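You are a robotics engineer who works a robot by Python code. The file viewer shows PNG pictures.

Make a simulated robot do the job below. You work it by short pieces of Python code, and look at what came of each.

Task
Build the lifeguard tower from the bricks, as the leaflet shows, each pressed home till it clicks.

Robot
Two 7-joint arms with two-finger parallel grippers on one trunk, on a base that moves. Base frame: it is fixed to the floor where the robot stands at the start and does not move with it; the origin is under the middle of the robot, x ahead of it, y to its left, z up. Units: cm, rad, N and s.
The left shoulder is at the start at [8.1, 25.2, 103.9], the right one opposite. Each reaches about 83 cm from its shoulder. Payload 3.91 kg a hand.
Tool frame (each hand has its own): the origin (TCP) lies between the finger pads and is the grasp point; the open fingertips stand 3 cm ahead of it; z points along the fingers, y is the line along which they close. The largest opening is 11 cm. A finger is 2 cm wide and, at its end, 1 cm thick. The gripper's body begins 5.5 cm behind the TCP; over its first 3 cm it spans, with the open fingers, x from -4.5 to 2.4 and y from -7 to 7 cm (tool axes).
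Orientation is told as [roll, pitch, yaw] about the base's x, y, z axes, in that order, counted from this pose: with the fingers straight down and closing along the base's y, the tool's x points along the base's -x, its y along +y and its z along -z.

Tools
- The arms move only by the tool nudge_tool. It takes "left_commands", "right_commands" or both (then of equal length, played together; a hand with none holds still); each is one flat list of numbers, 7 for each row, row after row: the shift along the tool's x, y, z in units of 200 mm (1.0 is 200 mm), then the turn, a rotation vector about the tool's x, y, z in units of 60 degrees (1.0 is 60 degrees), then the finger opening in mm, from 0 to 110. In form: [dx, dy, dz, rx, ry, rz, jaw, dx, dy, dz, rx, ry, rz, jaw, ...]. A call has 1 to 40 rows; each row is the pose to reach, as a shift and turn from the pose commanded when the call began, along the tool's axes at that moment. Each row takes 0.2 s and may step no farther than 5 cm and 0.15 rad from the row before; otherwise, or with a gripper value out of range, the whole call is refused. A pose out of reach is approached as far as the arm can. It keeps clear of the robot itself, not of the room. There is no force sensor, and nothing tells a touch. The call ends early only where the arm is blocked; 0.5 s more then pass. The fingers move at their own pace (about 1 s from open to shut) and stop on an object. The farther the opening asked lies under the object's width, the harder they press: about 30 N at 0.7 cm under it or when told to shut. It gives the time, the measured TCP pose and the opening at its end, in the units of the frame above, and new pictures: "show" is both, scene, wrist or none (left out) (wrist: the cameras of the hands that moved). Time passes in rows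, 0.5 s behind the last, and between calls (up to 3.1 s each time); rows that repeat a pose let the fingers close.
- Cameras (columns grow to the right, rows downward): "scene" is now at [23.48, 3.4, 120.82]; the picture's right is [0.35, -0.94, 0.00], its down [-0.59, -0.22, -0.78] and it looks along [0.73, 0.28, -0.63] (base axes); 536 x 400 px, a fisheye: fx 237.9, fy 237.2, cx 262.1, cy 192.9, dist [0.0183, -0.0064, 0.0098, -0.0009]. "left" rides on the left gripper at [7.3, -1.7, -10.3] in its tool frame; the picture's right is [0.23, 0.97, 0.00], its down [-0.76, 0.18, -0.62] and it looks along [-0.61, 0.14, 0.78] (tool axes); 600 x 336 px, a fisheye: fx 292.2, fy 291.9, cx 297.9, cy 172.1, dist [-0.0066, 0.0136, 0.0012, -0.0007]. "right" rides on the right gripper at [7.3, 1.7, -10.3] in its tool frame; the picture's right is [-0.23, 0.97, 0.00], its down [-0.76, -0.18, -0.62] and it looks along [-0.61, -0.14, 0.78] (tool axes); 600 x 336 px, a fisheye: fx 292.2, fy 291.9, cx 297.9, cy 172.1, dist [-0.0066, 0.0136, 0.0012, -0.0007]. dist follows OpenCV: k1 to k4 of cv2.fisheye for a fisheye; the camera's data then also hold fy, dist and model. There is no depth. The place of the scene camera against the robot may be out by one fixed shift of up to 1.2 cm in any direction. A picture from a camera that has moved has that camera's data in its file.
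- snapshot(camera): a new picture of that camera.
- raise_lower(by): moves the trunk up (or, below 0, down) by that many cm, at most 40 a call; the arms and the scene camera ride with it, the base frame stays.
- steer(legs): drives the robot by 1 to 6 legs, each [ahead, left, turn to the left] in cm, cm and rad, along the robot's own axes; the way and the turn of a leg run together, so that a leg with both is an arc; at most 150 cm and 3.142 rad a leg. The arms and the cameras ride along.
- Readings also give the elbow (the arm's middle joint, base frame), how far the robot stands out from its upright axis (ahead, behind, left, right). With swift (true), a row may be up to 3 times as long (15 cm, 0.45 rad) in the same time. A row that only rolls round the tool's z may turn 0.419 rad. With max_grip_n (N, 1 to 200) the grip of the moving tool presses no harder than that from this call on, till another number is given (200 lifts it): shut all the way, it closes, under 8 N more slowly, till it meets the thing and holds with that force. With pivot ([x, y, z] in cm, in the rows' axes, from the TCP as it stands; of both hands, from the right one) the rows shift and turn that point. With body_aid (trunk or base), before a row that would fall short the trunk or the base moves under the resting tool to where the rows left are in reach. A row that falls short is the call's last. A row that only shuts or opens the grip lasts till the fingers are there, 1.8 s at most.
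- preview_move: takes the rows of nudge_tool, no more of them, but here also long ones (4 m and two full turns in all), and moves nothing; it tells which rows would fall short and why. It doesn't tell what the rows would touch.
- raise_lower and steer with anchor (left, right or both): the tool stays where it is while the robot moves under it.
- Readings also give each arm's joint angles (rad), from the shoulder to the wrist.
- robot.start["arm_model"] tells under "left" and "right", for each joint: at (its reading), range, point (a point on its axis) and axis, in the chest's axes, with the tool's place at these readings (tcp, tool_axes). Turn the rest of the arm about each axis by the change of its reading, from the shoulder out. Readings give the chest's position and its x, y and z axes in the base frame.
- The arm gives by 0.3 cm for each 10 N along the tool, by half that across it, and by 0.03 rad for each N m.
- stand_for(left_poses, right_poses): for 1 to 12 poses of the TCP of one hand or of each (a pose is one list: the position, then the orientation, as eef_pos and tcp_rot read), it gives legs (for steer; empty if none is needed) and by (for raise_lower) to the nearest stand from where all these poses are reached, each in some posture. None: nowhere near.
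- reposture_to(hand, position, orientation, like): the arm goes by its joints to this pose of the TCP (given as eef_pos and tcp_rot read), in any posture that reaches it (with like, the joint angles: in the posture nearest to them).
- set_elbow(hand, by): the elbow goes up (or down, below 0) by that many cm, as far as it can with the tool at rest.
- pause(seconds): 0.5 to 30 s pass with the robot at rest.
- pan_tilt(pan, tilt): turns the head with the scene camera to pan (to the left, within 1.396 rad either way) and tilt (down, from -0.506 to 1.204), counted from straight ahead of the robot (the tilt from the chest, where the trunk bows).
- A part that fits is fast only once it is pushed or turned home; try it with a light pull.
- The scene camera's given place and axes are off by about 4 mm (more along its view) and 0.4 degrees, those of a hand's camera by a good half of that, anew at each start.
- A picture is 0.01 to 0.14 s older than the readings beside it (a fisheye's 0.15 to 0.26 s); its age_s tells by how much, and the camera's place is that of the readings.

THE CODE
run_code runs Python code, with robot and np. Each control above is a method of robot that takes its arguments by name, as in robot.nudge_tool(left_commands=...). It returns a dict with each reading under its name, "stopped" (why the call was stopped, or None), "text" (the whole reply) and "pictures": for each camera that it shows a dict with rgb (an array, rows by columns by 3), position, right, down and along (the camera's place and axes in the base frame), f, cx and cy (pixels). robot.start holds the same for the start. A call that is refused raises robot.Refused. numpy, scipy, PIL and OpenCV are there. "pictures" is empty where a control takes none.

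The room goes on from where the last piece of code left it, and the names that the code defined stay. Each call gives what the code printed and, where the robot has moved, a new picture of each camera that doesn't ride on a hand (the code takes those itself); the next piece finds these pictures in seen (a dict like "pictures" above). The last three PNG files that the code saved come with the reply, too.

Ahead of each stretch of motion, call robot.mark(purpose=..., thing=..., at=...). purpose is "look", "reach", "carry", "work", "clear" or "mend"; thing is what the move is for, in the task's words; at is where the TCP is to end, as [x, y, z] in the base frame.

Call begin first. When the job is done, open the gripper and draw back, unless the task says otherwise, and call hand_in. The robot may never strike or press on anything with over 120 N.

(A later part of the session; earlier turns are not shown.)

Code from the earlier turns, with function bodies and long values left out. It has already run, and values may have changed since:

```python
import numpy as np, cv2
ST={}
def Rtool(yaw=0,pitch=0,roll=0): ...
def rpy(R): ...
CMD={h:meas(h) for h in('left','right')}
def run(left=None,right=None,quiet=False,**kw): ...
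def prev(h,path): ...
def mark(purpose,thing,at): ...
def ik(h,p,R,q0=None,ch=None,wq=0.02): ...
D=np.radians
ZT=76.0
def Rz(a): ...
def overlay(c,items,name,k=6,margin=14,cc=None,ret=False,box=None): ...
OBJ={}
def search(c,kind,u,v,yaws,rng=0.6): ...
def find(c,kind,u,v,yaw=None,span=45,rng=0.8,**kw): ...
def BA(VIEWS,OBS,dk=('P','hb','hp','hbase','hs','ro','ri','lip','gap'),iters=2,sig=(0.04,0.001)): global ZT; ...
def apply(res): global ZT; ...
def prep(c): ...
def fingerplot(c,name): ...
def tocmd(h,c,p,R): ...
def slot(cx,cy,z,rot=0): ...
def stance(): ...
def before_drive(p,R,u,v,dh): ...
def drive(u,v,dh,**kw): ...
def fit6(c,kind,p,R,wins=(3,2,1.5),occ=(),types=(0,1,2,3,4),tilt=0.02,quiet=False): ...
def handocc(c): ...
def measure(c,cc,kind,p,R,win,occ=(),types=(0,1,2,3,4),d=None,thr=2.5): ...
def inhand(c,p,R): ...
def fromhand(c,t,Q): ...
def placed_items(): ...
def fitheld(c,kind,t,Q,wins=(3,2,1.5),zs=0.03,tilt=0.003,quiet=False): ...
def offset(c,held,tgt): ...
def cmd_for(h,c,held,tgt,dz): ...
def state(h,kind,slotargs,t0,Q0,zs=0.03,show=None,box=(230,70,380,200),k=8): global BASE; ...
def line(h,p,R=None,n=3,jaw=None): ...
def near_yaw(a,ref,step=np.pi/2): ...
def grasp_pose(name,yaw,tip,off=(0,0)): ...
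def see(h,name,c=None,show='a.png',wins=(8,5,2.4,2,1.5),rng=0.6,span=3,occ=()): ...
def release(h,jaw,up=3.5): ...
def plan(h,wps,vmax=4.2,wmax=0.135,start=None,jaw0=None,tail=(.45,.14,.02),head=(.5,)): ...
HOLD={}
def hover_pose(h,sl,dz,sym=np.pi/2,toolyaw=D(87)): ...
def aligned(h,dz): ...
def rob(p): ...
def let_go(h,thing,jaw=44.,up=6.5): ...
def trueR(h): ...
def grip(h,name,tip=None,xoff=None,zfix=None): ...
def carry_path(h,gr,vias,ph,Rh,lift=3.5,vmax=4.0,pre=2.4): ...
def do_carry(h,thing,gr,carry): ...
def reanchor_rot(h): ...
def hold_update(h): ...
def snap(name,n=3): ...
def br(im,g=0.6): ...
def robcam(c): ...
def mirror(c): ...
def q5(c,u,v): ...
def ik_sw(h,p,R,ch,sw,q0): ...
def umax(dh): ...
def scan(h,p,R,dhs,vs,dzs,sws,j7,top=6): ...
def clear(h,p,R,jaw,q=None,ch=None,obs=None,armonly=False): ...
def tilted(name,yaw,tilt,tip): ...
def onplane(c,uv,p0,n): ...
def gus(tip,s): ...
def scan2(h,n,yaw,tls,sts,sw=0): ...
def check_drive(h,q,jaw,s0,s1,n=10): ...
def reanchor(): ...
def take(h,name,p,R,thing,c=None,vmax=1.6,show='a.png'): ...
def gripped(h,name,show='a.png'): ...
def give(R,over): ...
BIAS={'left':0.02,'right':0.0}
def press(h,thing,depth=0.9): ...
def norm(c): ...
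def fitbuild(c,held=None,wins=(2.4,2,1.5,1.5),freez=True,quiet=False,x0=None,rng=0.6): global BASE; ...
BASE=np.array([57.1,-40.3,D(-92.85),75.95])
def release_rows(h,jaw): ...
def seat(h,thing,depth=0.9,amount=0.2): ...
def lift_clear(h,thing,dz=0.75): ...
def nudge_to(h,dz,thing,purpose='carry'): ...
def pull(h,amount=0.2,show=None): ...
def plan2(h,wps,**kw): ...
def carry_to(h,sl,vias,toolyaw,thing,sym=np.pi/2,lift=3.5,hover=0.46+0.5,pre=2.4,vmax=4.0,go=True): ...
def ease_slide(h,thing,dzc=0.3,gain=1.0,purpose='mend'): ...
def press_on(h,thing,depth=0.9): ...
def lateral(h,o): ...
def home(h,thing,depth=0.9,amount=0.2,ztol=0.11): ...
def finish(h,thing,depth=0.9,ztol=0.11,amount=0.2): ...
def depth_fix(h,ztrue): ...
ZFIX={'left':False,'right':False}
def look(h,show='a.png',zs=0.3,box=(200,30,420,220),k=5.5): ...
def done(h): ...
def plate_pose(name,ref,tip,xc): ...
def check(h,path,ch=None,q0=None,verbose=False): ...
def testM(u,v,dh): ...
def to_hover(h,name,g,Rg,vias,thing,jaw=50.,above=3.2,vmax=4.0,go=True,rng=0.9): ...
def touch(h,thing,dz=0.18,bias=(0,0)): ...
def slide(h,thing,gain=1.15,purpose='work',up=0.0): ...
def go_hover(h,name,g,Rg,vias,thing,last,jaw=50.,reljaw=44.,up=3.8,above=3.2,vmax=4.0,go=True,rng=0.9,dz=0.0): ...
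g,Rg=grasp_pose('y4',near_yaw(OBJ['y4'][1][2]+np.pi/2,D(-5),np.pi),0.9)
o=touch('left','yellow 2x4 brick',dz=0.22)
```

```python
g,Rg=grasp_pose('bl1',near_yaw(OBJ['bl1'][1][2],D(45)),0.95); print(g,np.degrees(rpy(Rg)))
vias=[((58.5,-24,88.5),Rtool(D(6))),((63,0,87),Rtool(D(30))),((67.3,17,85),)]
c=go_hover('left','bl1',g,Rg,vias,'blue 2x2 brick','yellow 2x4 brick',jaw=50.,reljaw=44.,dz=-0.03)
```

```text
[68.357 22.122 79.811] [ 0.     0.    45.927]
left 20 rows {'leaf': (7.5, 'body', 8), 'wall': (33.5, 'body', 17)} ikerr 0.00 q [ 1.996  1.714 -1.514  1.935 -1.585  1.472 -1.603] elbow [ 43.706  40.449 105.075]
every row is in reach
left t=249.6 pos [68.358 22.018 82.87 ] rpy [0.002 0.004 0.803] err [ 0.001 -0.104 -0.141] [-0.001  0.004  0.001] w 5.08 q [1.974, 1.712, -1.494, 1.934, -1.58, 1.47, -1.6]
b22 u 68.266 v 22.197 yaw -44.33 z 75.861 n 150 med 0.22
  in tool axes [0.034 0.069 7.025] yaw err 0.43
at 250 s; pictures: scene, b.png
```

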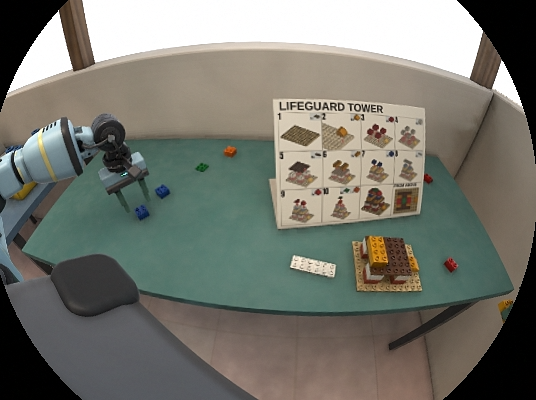

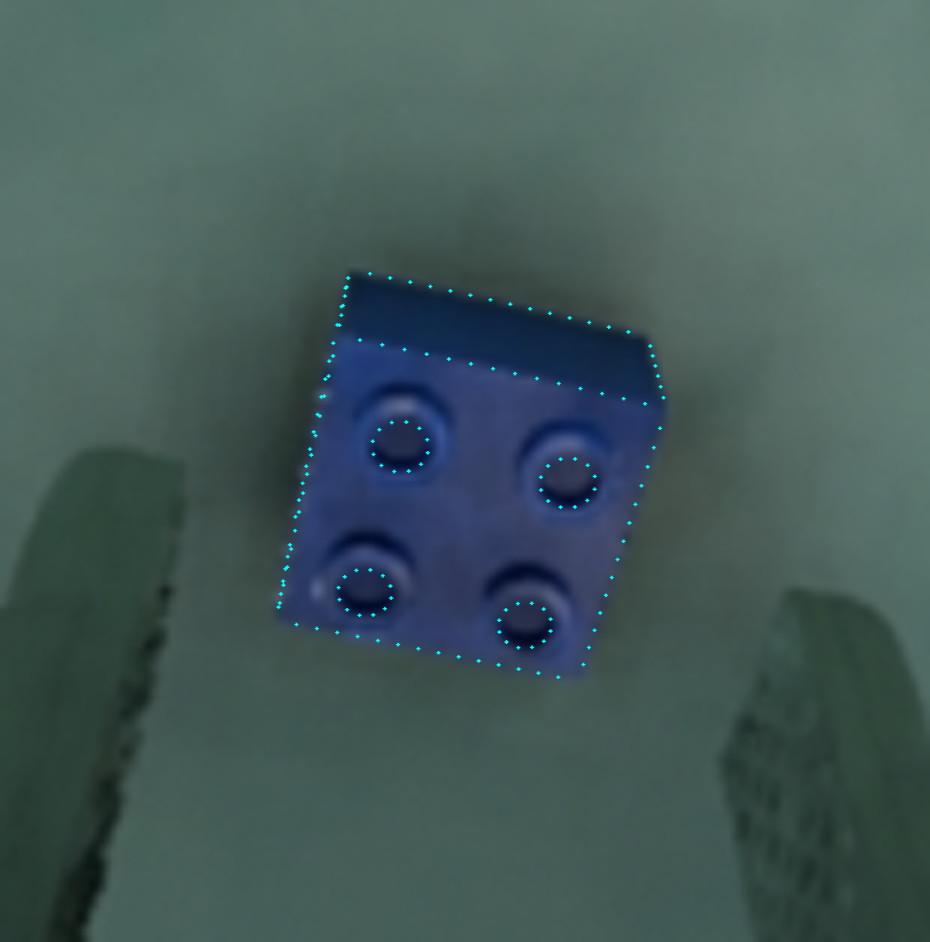

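```python
g,Rg=grasp_pose('bl1',near_yaw(OBJ['bl1'][1][2],D(45)),0.95)
c=take('left','bl1',g,Rg,'blue 2x2 brick',show='b.png'); print(HOLD['left'][2])
print(CMD['right'][0],np.degrees(rpy(CMD['right'][1])),ST['right_width'],BIAS,ZFIX)
c=snap('right',3); name,kind,t,Q=HOLD['right']; held=fitheld(c,kind,t,Q,zs=0.3); overlay(c,[(kind,*fromhand(c,*held))],'a.png',6,40)
o=carry_to('right',(6,4,4.48,0),[((47,-53.5,89.3),)],D(177),'second yellow 2x4 brick',sym=np.pi,lift=0,pre=2.4,go=False)
```

```text
left t=251.4 pos [68.203 22.127 79.77 ] rpy [-0.     0.004  0.792] err [-0.12   0.044 -0.166] [-0.003  0.003 -0.002] w 3.04 q [1.92, 1.702, -1.538, 1.925, -1.607, 1.375, -1.606]
  expected [-0.012  0.085  3.851]
held b22 n 137 rms 0.46 t [0.068 0.079 3.861] d [-0.002  0.002  0.005  0.    -0.     0.   ]
[0.068 0.079 3.861]
[ 38.92  -65.138  86.235] [  0.048  -0.069 175.032] 3.04 {'left': 0.025, 'right': 0.0} {'left': False, 'right': False}
held b24 n 221 rms 0.48 t [ 0.009 -0.075  4.01 ] d [-0.008 -0.013 -0.008 -0.     0.     0.001]
right 14 rows {'leaf': (13.7, 'cam', 11), 'wall': (25.5, 'elbow', 0)} ikerr 0.00 q [ 2.172  0.276 -1.585  1.329 -1.549  1.567  0.596] elbow [ 29.46  -54.881 105.055]
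every row is in reach (6, 4, 4.48, 0.0) [0.    0.    3.083]
at 251 s; pictures: scene, b.png, a.png
```

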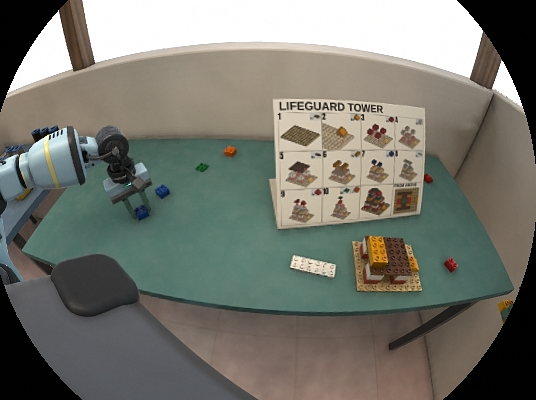

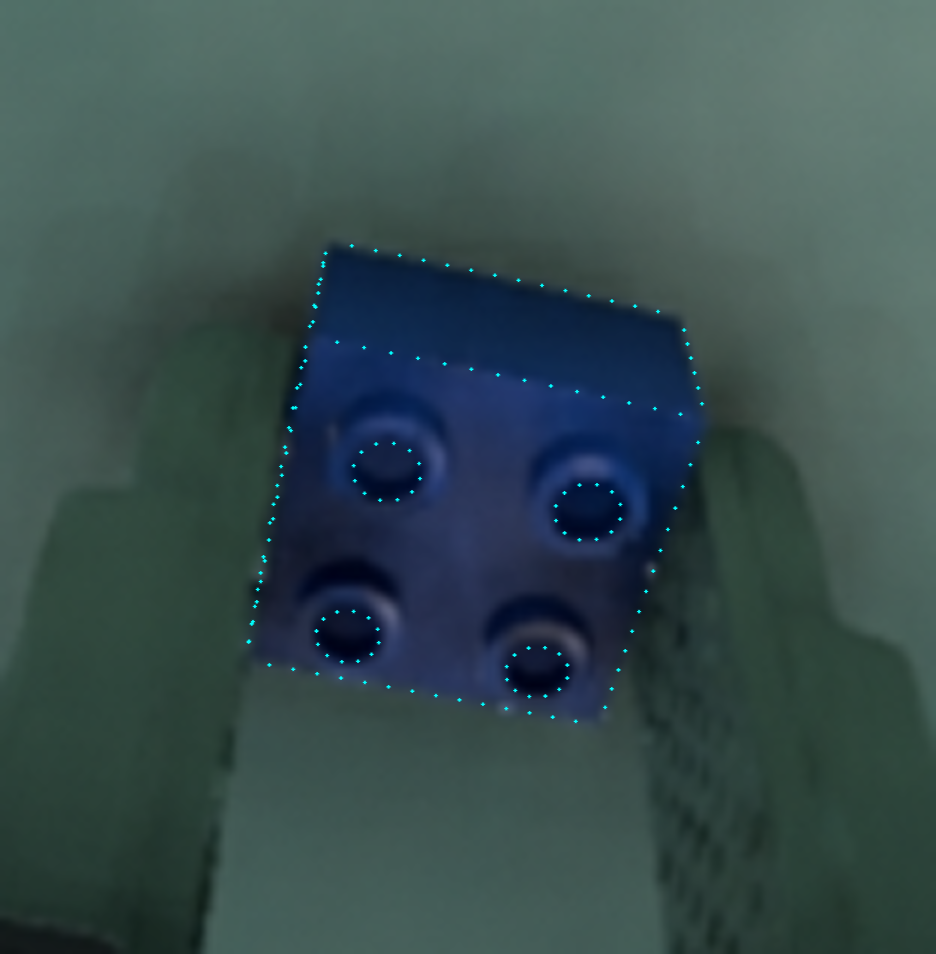

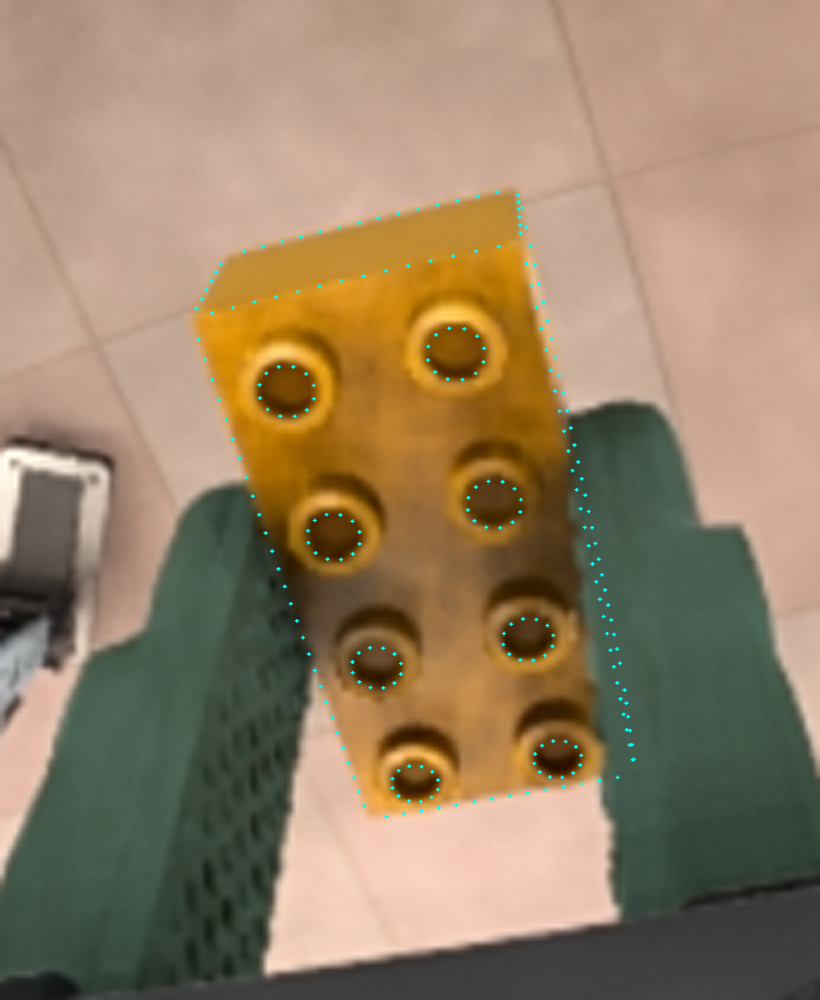

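```python
o=carry_to('right',(6,4,4.48,0),[((47,-53.5,89.3),)],D(177),'second yellow 2x4 brick',sym=np.pi,lift=0,pre=2.4)
```

```text
right 14 rows {'leaf': (13.7, 'cam', 11), 'wall': (25.5, 'elbow', 0)} ikerr 0.00 q [ 2.172  0.276 -1.585  1.329 -1.549  1.567  0.596] elbow [ 29.46  -54.881 105.055]
every row is in reach (6, 4, 4.48, 0.0) [0.    0.    3.083]
right t=254.5 pos [ 57.252 -41.599  86.12 ] rpy [0.002 0.004 3.087] err [-0.131  0.113  0.111] [-0.002 -0.004  0.004] w 3.04 q [2.161, 0.278, -1.581, 1.333, -1.562, 1.566, 0.597]
  off [-0.144 -0.022  0.892] rot [ 0.002 -0.004  0.006] held [-0.019 -0.083  4.067] base [ 57.254 -40.219  75.897] -93.36 tcp-cmd [-0.233 -0.029 -0.033] w 3.04
at 255 s; pictures: scene, a.png
```

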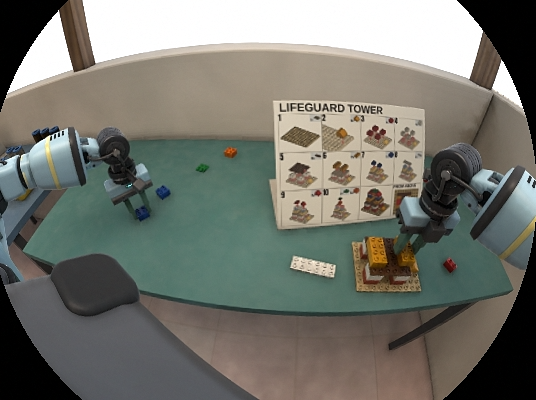

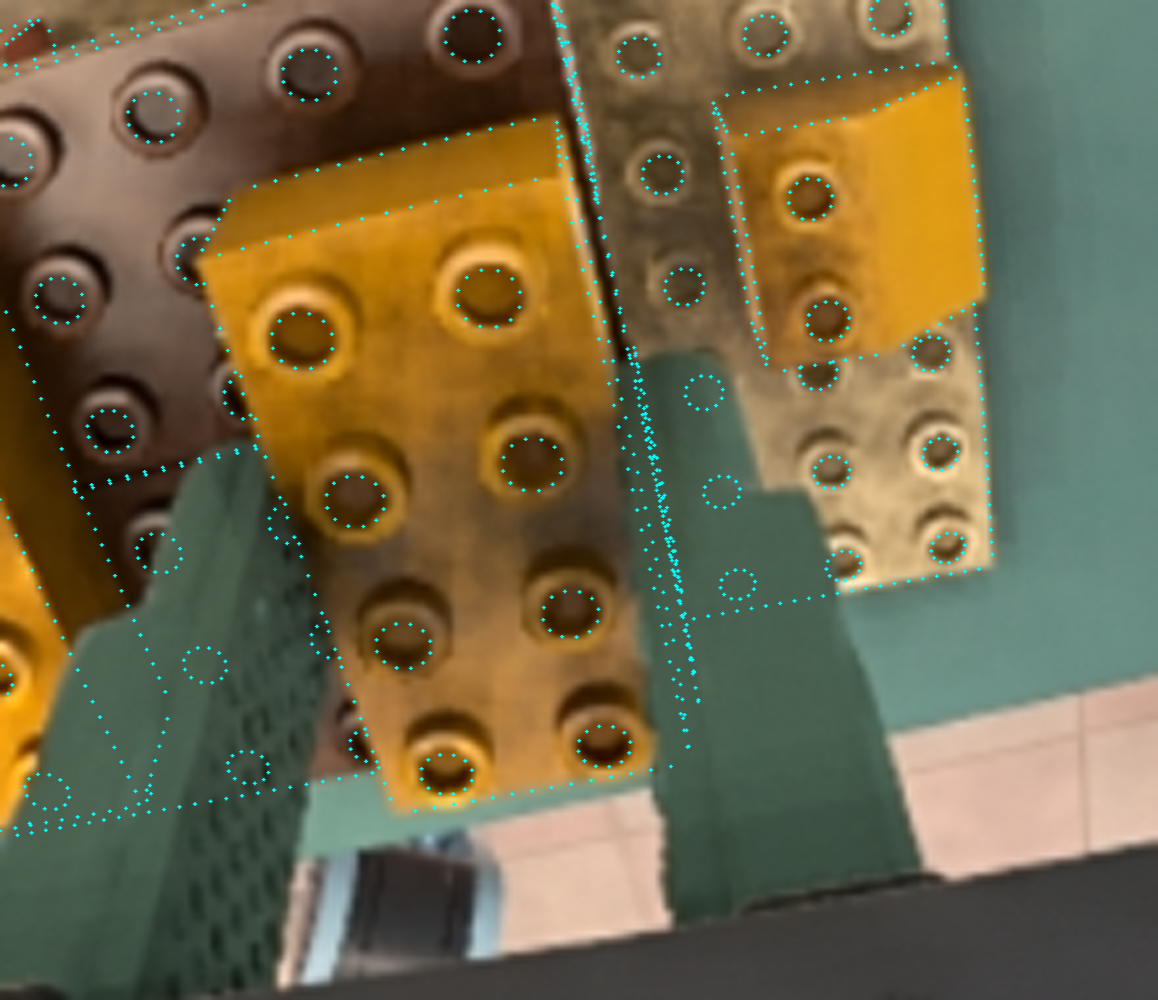

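```python
o=touch('right','second yellow 2x4 brick',dz=0.22); print(lateral('right',o))
```

```text
off [-0.02   0.006  0.413] rot [ 0.002 -0.004 -0.004] held [-0.015 -0.08   4.06 ] base [ 57.312 -40.227  75.849] -93.35 tcp-cmd [-0.172 -0.012  0.106] w 3.04
0.020563432402868998
at 256 s; pictures: scene, a.png
```

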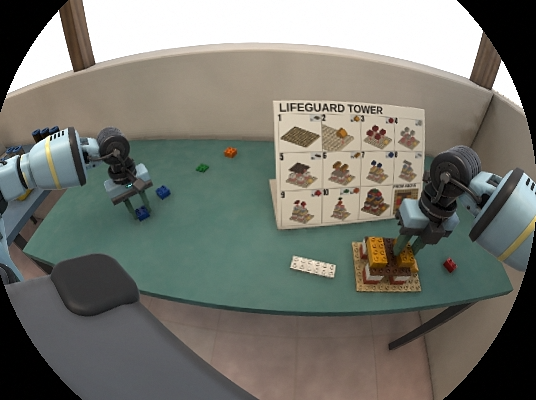

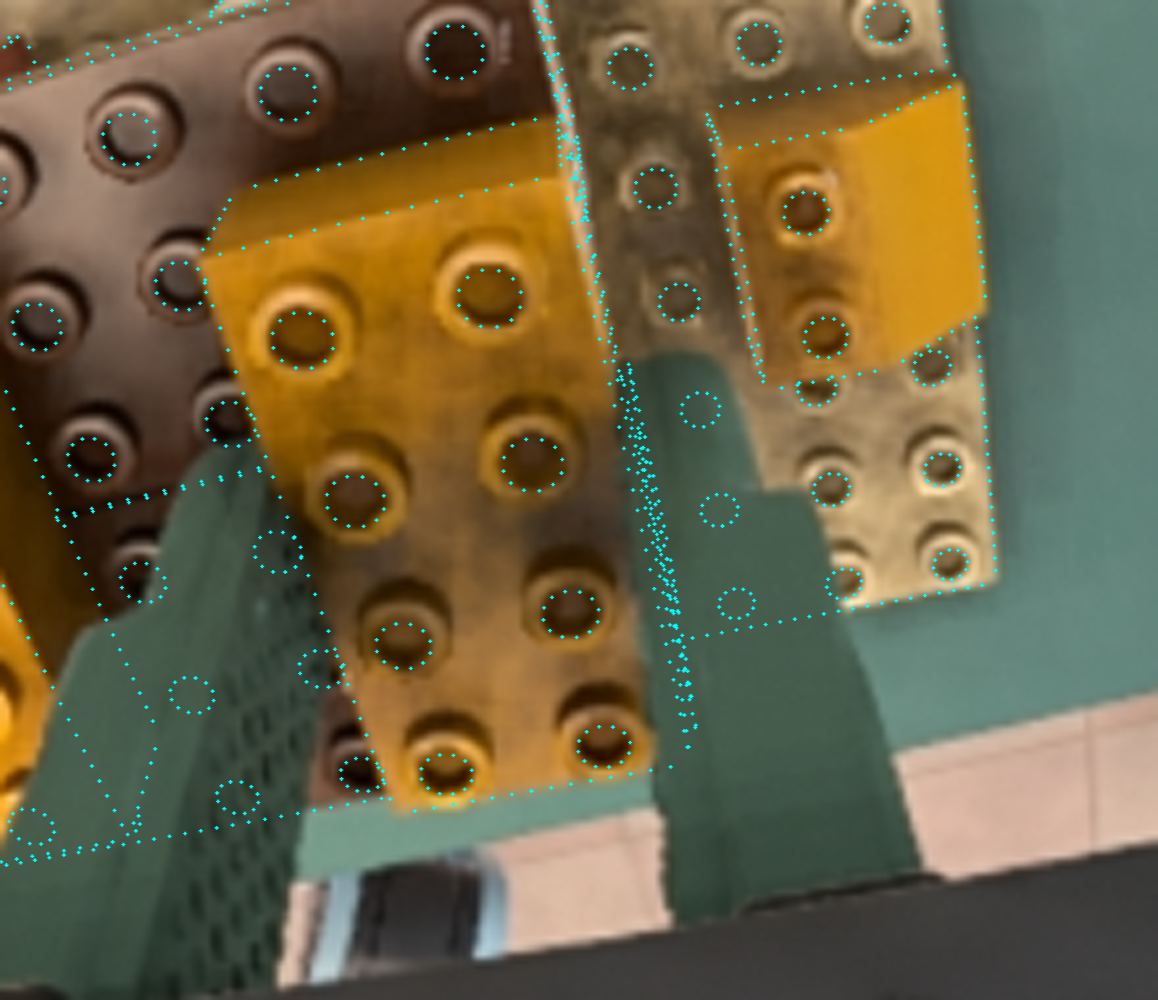

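```python
ok=home('right','second yellow 2x4 brick',depth=1.5,amount=0.22)
```

```text
right t=257.3 pos [ 57.276 -41.86   85.03 ] rpy [0.002 0.009 3.081] err [-0.121 -0.004  1.425] [-0.003 -0.009  0.004] w 3.04 q [2.142, 0.276, -1.587, 1.326, -1.578, 1.548, 0.597]
  off [0.013 0.    0.007] rot [ 0.006 -0.002 -0.002] held [-0.011 -0.08   4.042] base [ 57.314 -40.133  75.867] -93.59 tcp-cmd [-0.204  0.042  1.432] w 3.04
right t=258.2 pos [ 57.326 -41.859  85.31 ] rpy [0.002 0.003 3.077] err [-0.071 -0.002 -0.027] [-0.002 -0.003  0.   ] w 3.04 q [2.149, 0.279, -1.583, 1.332, -1.571, 1.557, 0.6]
  off [0.003 0.005 0.   ] rot [ 0.002 -0.005 -0.001] held [-0.013 -0.08   4.051] base [ 57.387 -40.22   76.272] -93.70 tcp-cmd [-0.11  -0.025  0.107] w 3.04
SEATED ('y4b', 'b24', 6, 4, 4.48, 0.0)
at 258 s; pictures: scene, a.png, d.png
```

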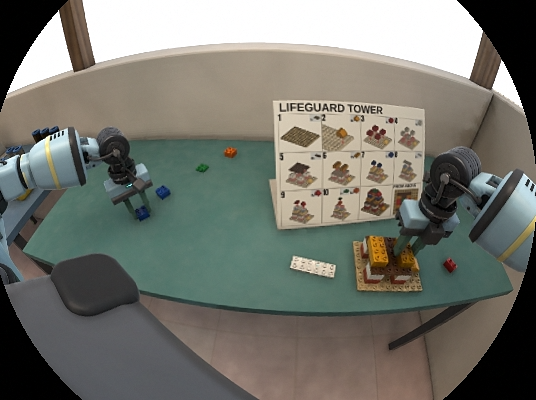

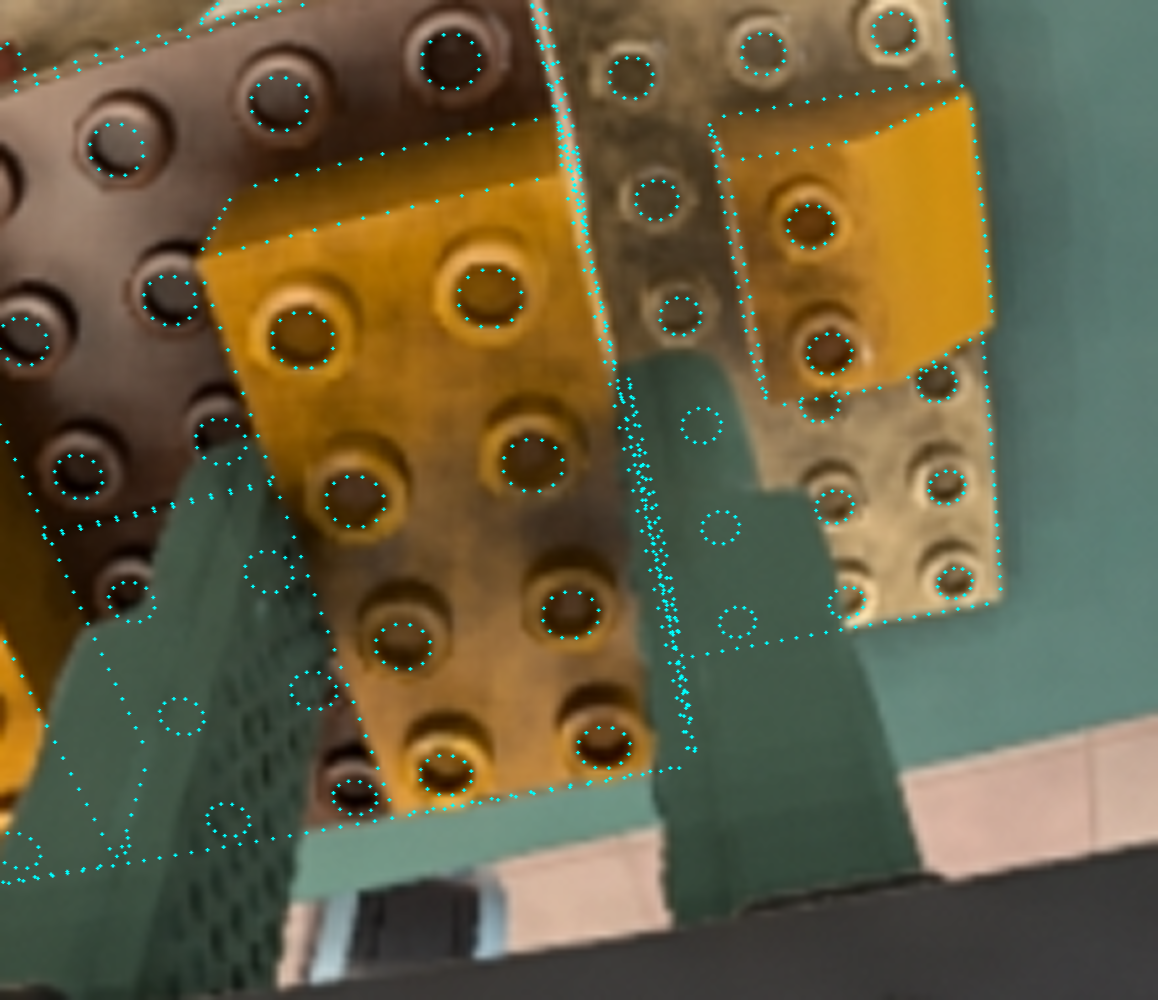

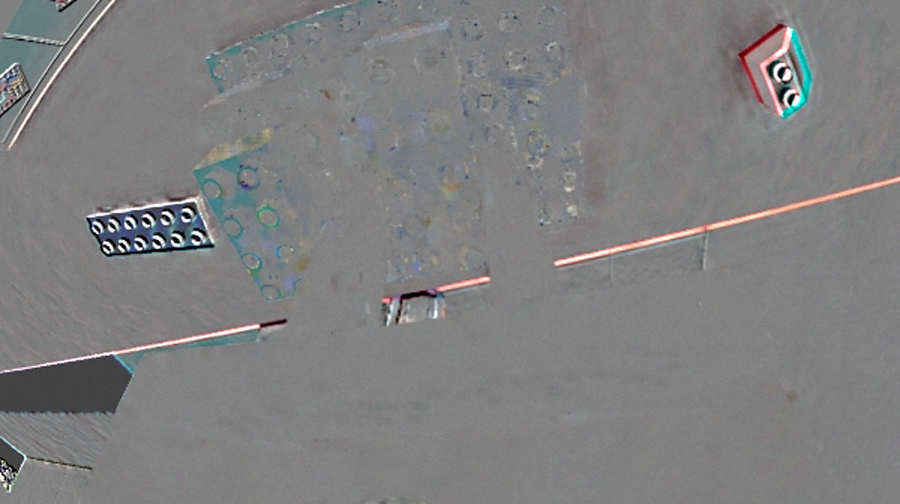

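```python
h='right'
rel=release_rows(h,44.); p,R,_=rel[-1]; BASE[3]=ZT+0.05
Rw=Rtool(OBJ['rs1'][1][2])
path=plan(h,[(p+[0,0,3.8],R,44.),((55.5,-52,90),Rtool(D(-150)),50.),((54,-66,88),Rw,50.)],vmax=4.0,start=(p,R),jaw0=44.,tail=(.45,.1))
q=check(h,path); print(prev(h,rel+path))
for nm,pp,RR in [('rs1',(56.9,-59.6,79.8),Rw),('slot',(57.2,-41.7,89.5),Rtool(D(-93.4)))]:
    q,e=ik(h,np.array(pp),RR,q,None); print(nm,e,q,clear(h,np.array(pp),RR,50,q,None))
```

```text
right 19 rows {'leaf': (14.2, 'cam', 0), 'wall': (24.7, 'wrist', 17)} ikerr 0.00 q [ 2.178  0.509 -1.554  0.933 -1.568  1.611 -2.135] elbow [ 23.706 -60.239 105.758]
every row is in reach
rs1 6.323375267566502e-06 [ 2.053  0.407 -1.585  0.965 -1.613  1.479 -1.998] {'leaf': (13.5, 'fing'), 'wall': (31.0, 'wrist')}
slot 3.389119343091876e-05 [ 2.206  0.275 -1.546  1.327 -1.527  1.623 -0.972] {'leaf': (14.0, 'fing'), 'wall': (36.9, 'elbow')}
at 258 s; pictures: scene
```

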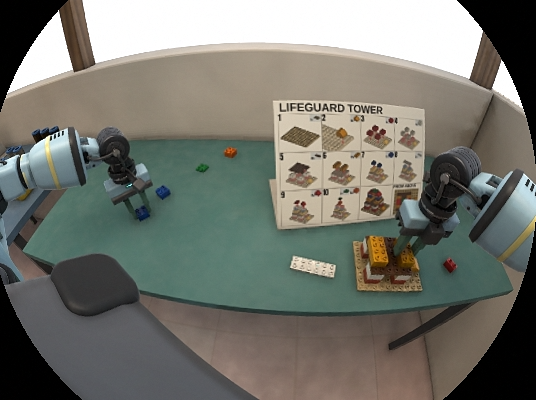

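```python
mark('clear','second yellow 2x4 brick',path[-1][0]); run(right=rel+path)
o=carry_to('left',(6,4,6.40,0),[((65,8,86.5),Rtool(D(35))),((60,-14,89.5),Rtool(D(10))),((57.8,-32,90.2),)],D(-3),'blue 2x2 brick',lift=3.0,pre=2.2)
```

```text
right t=263.3 pos [ 54.151 -65.915  87.99 ] rpy [-0.003  0.001 -1.092] err [ 0.151  0.085 -0.01 ] [-0.     0.003  0.005] w 4.96 q [2.166, 0.506, -1.527, 0.927, -1.592, 1.623, -2.143]
left 23 rows {'leaf': (8.3, 'body', 8), 'wall': (33.5, 'body', 0)} ikerr 0.00 q [ 2.15  -0.104 -1.499  0.942 -1.611  1.63  -1.647] elbow [ 54.013 -11.26  105.077]
every row is in reach (6, 4, 6.4, 0.0) [-0.     0.001 -0.065]
left t=268.1 pos [ 57.269 -42.026  87.88 ] rpy [-0.003  0.004 -0.066] err [-0.081 -0.127  0.109] [-0.003  0.003 -0.002] w 3.04 q [2.161, -0.112, -1.499, 0.93, -1.602, 1.63, -1.651]
  off [0.252 0.109 1.001] rot [ 0.    -0.003 -0.002] held [0.016 0.107 3.936] base [ 57.461 -40.128  75.899] -93.52 tcp-cmd [ 0.121 -0.18   0.105] w 3.04
at 268 s; pictures: scene, a.png
```

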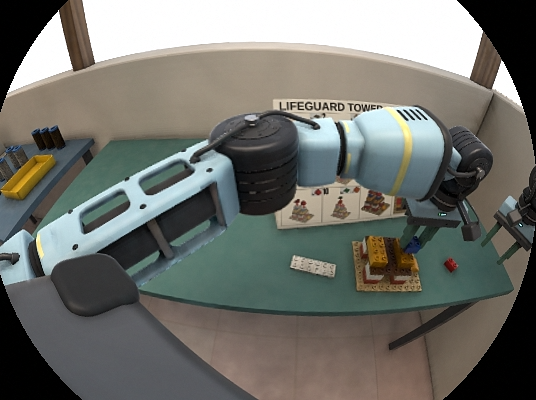

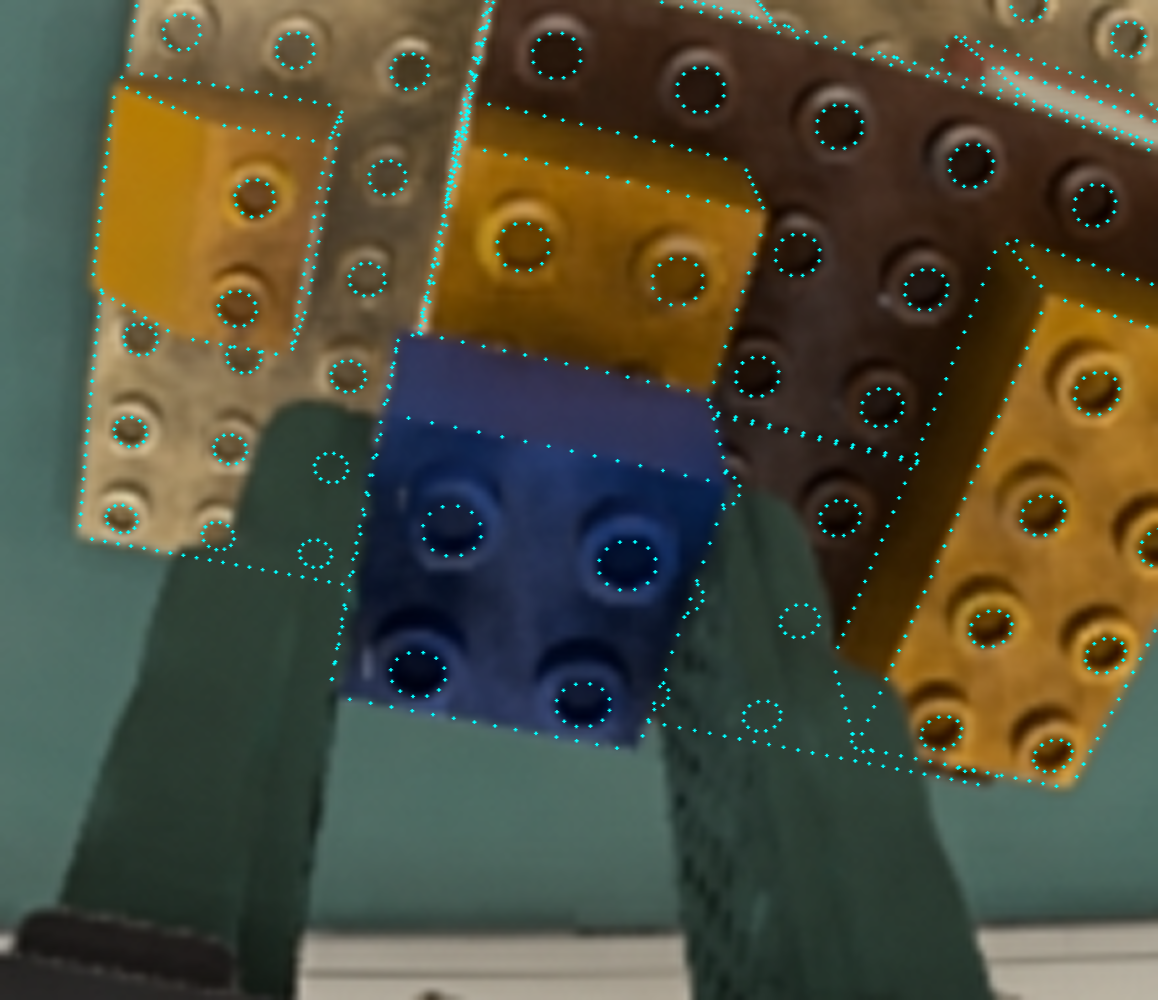

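```python
o=touch('left','blue 2x2 brick',dz=0.2); print(lateral('left',o))
```

```text
off [ 0.001 -0.048  0.399] rot [ 0.003 -0.002 -0.003] held [0.041 0.103 3.892] base [ 57.413 -39.921  75.946] -93.49 tcp-cmd [0.016 0.028 0.307] w 3.04
0.07324344487403654
at 269 s; pictures: scene, a.png
```

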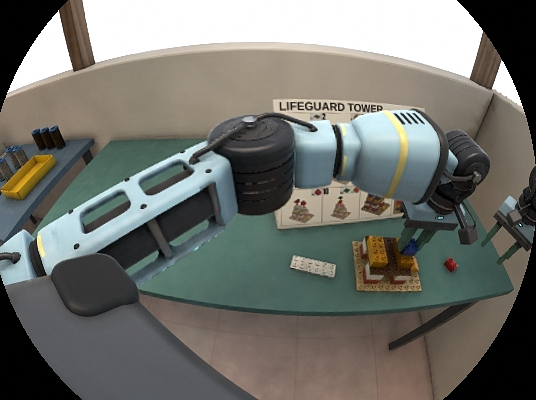

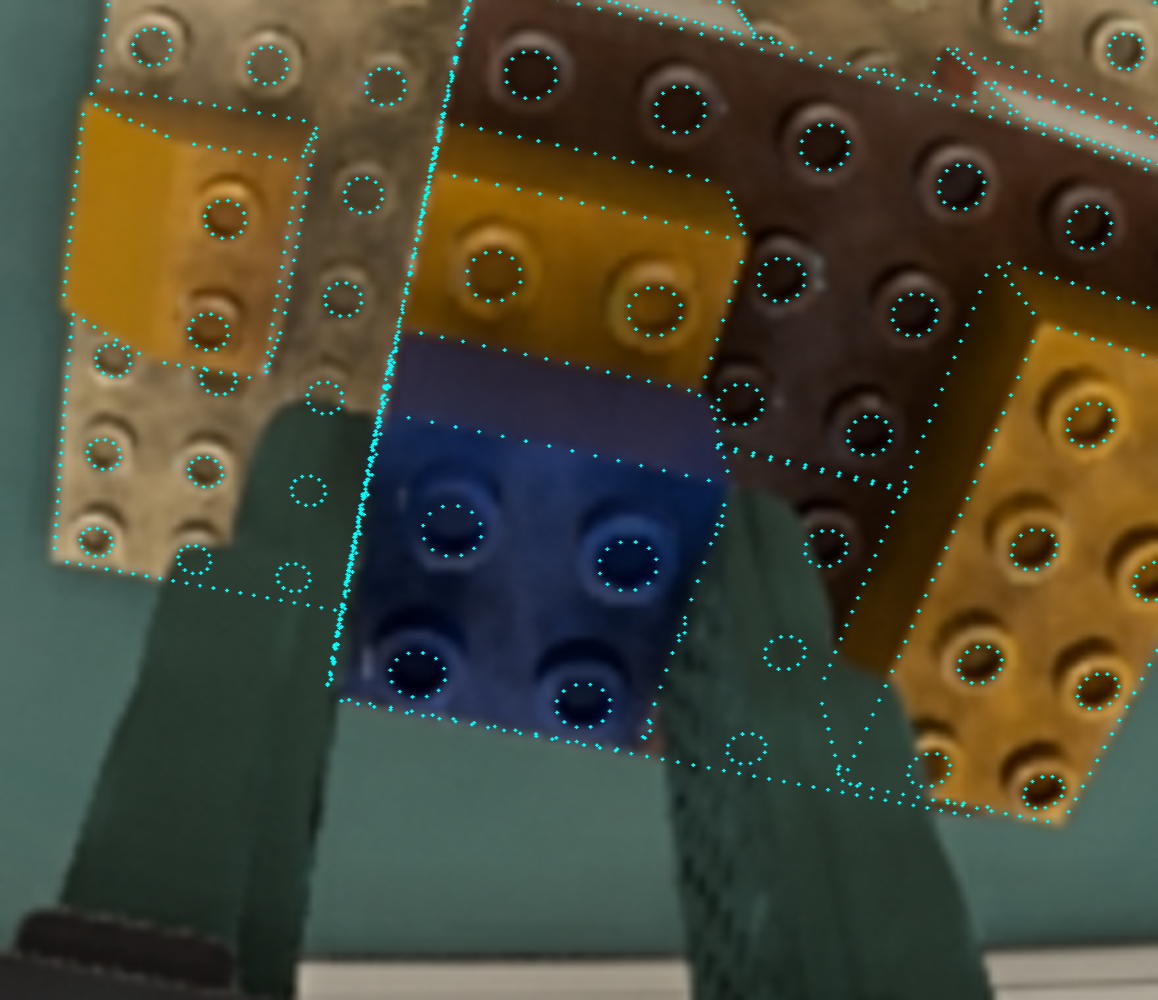

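```python
hold_update('left'); o=slide('left','blue 2x2 brick',gain=1.2,up=0.04); print(lateral('left',o))
```

```text
left t=270.3 pos [ 57.284 -41.658  87.14 ] rpy [-0.002  0.004 -0.066] err [-0.086 -0.011  0.13 ] [-0.002  0.003 -0.004] w 3.04 q [2.15, -0.098, -1.504, 0.953, -1.606, 1.621, -1.642]
  off [-0.023  0.026  0.311] rot [ 0.001 -0.001 -0.001] held [0.042 0.105 3.884] base [ 57.327 -39.967  75.886] -93.55 tcp-cmd [-0.075  0.001  0.111] w 3.04
0.02281039709398301
at 270 s; pictures: scene, a.png
```

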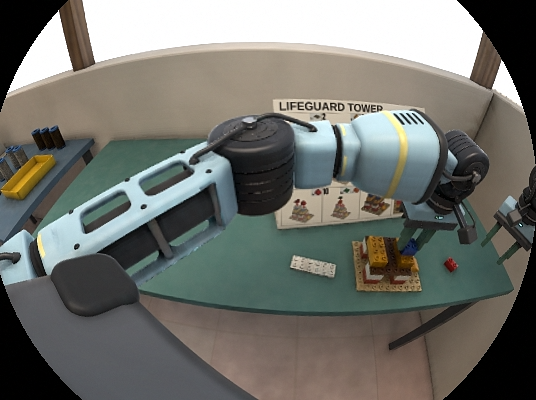

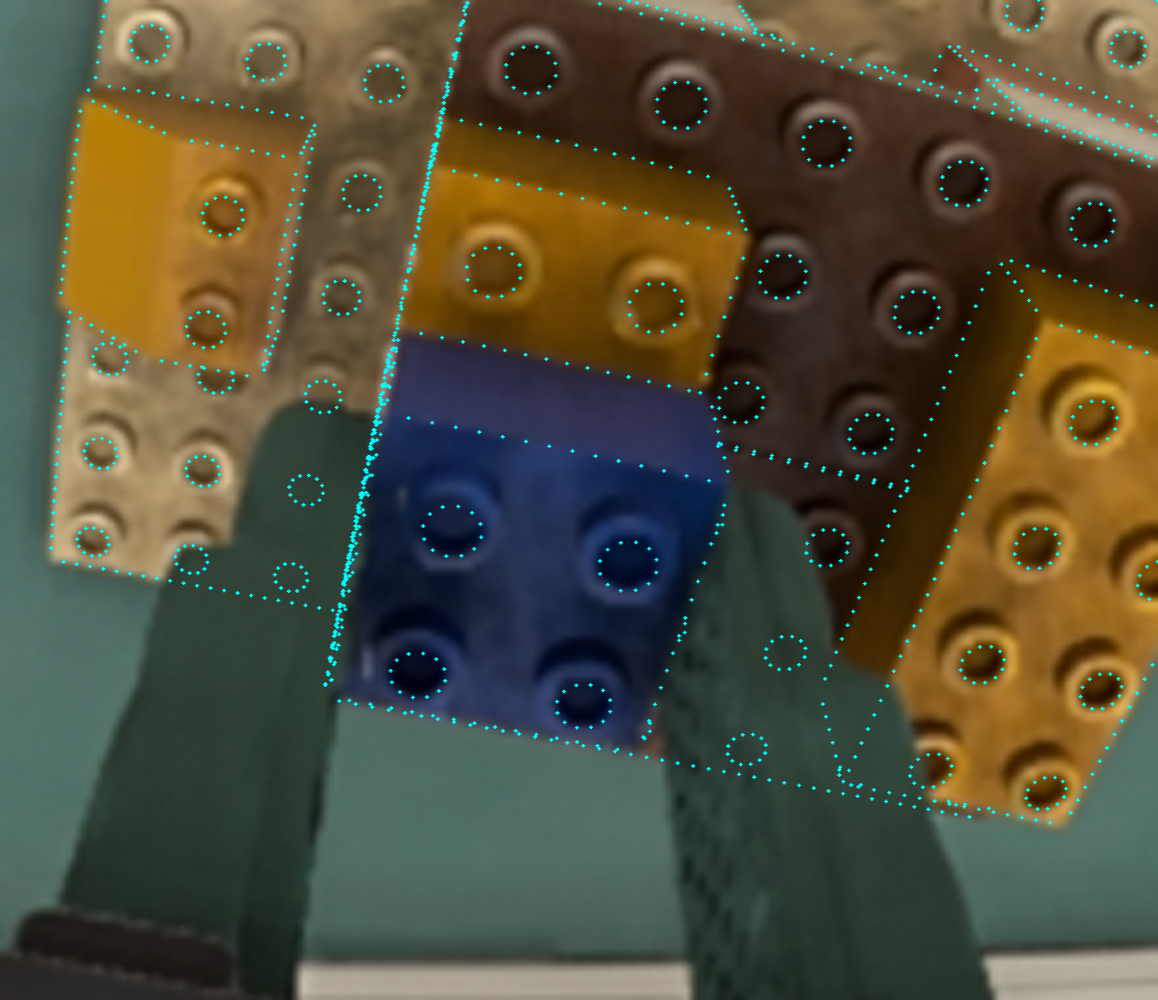

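```python
ok=home('left','blue 2x2 brick',depth=0.95,amount=0.22)
```

```text
left t=271.4 pos [ 57.258 -41.713  86.74 ] rpy [-0.007  0.005 -0.067] err [-0.112 -0.066  0.932] [-0.007  0.005 -0.005] w 3.04 q [2.143, -0.096, -1.506, 0.955, -1.611, 1.613, -1.642]
  off [-0.025  0.04  -0.048] rot [-0.001 -0.005 -0.001] held [0.038 0.105 3.908] base [ 57.46  -40.114  75.951] -93.60 tcp-cmd [ 0.07  -0.131  1.043] w 3.04
left t=272.6 pos [ 57.296 -41.728  87.01 ] rpy [-0.005  0.001 -0.065] err [-0.074 -0.081  0.02 ] [-0.005  0.    -0.003] w 3.04 q [2.149, -0.096, -1.506, 0.955, -1.609, 1.618, -1.642]
  off [-0.031  0.034 -0.053] rot [ 0.001 -0.004 -0.001] held [0.036 0.11  3.915] base [ 57.583 -39.929  75.982] -93.56 tcp-cmd [ 0.179  0.053 -0.105] w 3.04
SEATED ('bl1', 'b22', 6, 4, 6.4, 0.0)
at 273 s; pictures: scene, a.png, d.png
```

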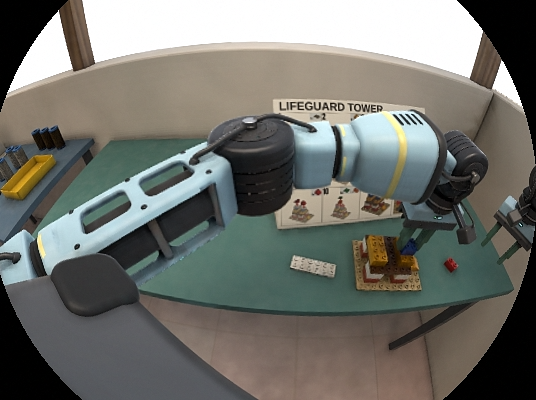

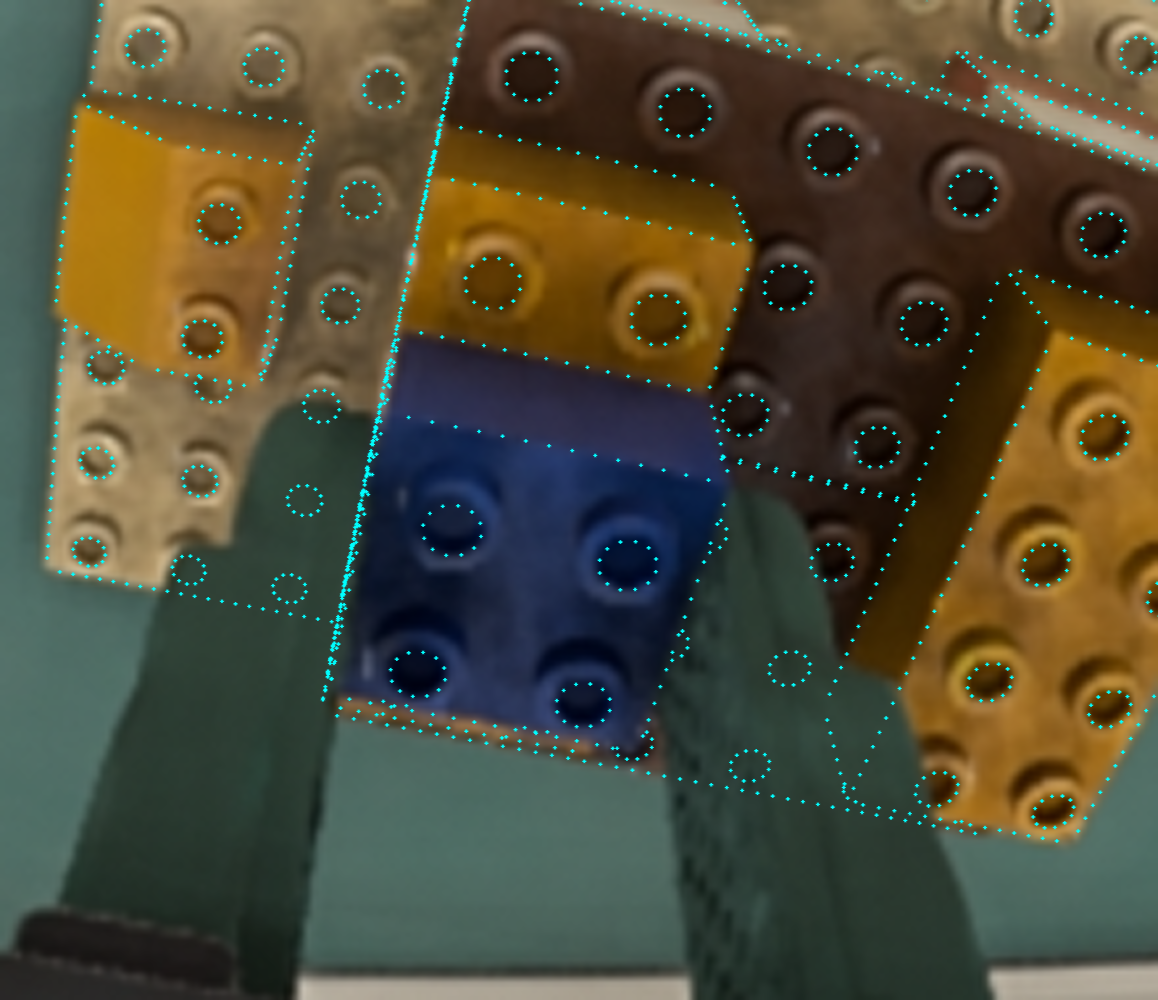

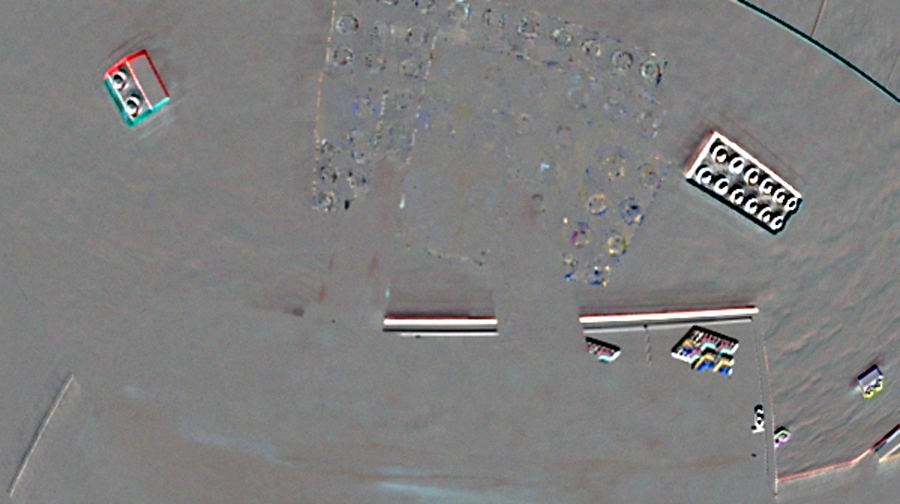

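```python
g,Rg=grasp_pose('bl2',near_yaw(OBJ['bl2'][1][2],D(55)),0.95); print(g,np.degrees(rpy(Rg)))
vias=[((58.5,-28,90.5),Rtool(D(6))),((64,-4,88),Rtool(D(32))),((74,14,85),)]
c=go_hover('left','bl2',g,Rg,vias,'second blue 2x2 brick','blue 2x2 brick',jaw=50.,reljaw=44.,dz=0.0)
```

```text
[77.083 19.246 79.811] [ 0.     0.    55.784]
left 22 rows {'leaf': (6.4, 'body', 10), 'wall': (24.6, 'body', 20)} ikerr 0.00 q [ 2.016  1.446 -1.493  1.587 -1.589  1.515 -1.512] elbow [ 50.943  35.569 103.777]
every row is in reach
left t=278.0 pos [77.116 19.263 82.81 ] rpy [-0.     0.001  0.976] err [ 0.033  0.017 -0.201] [-0.001  0.001  0.002] w 4.96 q [1.939, 1.443, -1.408, 1.587, -1.599, 1.524, -1.511]
b22 u 77.068 v 19.254 yaw -34.10 z 75.861 n 149 med 0.28
  in tool axes [0.147 0.097 7.1  ] yaw err -0.03
at 278 s; pictures: scene, b.png
```

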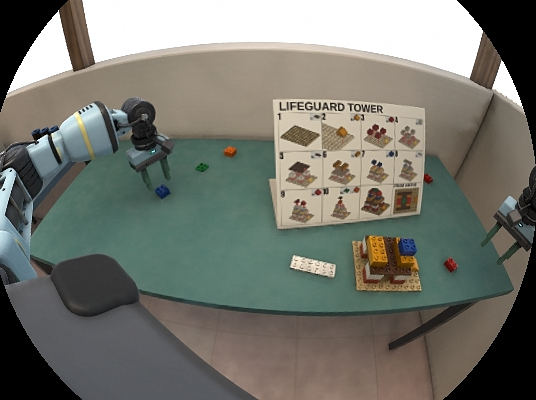

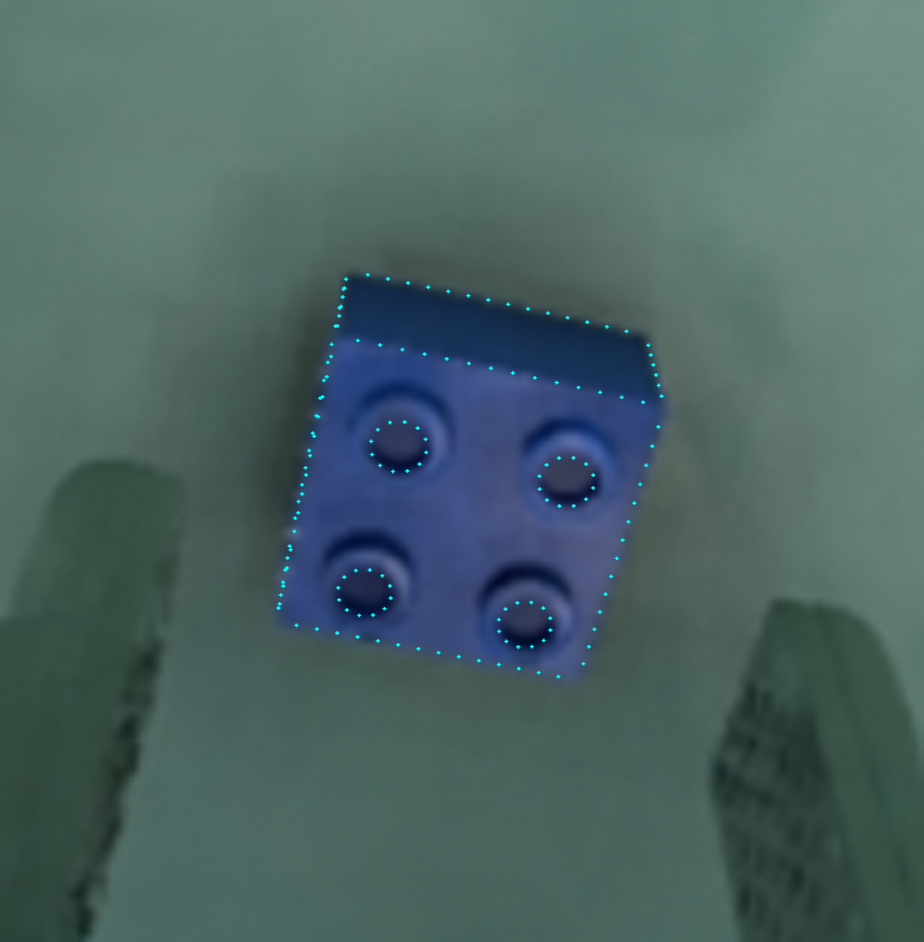

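```python
g,Rg=grasp_pose('bl2',near_yaw(OBJ['bl2'][1][2],D(55)),0.95)
c=take('left','bl2',g,Rg,'second blue 2x2 brick',show=None); print(HOLD['left'][2])
if abs(ST['left_width']-3.1)<0.25:
    o=carry_to('left',(2,4,6.40,0),[((71,9,86),Rtool(D(43))),((61.5,-10,89),Rtool(D(17))),((58,-27,90.2),)],D(-3),'second blue 2x2 brick',lift=3.0,pre=2.0)
```

```text
left t=279.6 pos [77.166 19.056 79.69 ] rpy [-0.     0.001  0.976] err [ 0.176 -0.086 -0.17 ] [-0.001  0.001  0.001] w 3.07 q [1.953, 1.429, -1.522, 1.571, -1.599, 1.428, -1.511]
  expected [0.026 0.085 3.985]
held b22 n 140 rms 0.49 t [0.142 0.088 3.841] d [ 0.01  -0.007 -0.018  0.    -0.001 -0.004]
[0.142 0.088 3.841]
left 22 rows {'leaf': (6.9, 'body', 8), 'wall': (24.7, 'body', 0)} ikerr 0.00 q [ 2.144  0.136 -1.495  1.308 -1.597  1.642 -1.519] elbow [ 58.515  -4.441 104.648]
every row is in reach (2, 4, 6.4, 0.0) [ 0.    -0.001 -0.062]
left t=284.1 pos [ 57.841 -35.193  87.89 ] rpy [-0.005  0.003 -0.063] err [-0.173  0.042  0.138] [-0.005  0.004 -0.001] w 3.07 q [2.136, 0.14, -1.478, 1.314, -1.606, 1.649, -1.52]
  off [-0.108  0.112  0.947] rot [ 0.    -0.005  0.001] held [0.104 0.106 3.891] base [ 57.612 -40.018  75.947] -93.52 tcp-cmd [0.107 0.016 0.073] w 3.07
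at 284 s; pictures: scene, a.png
```

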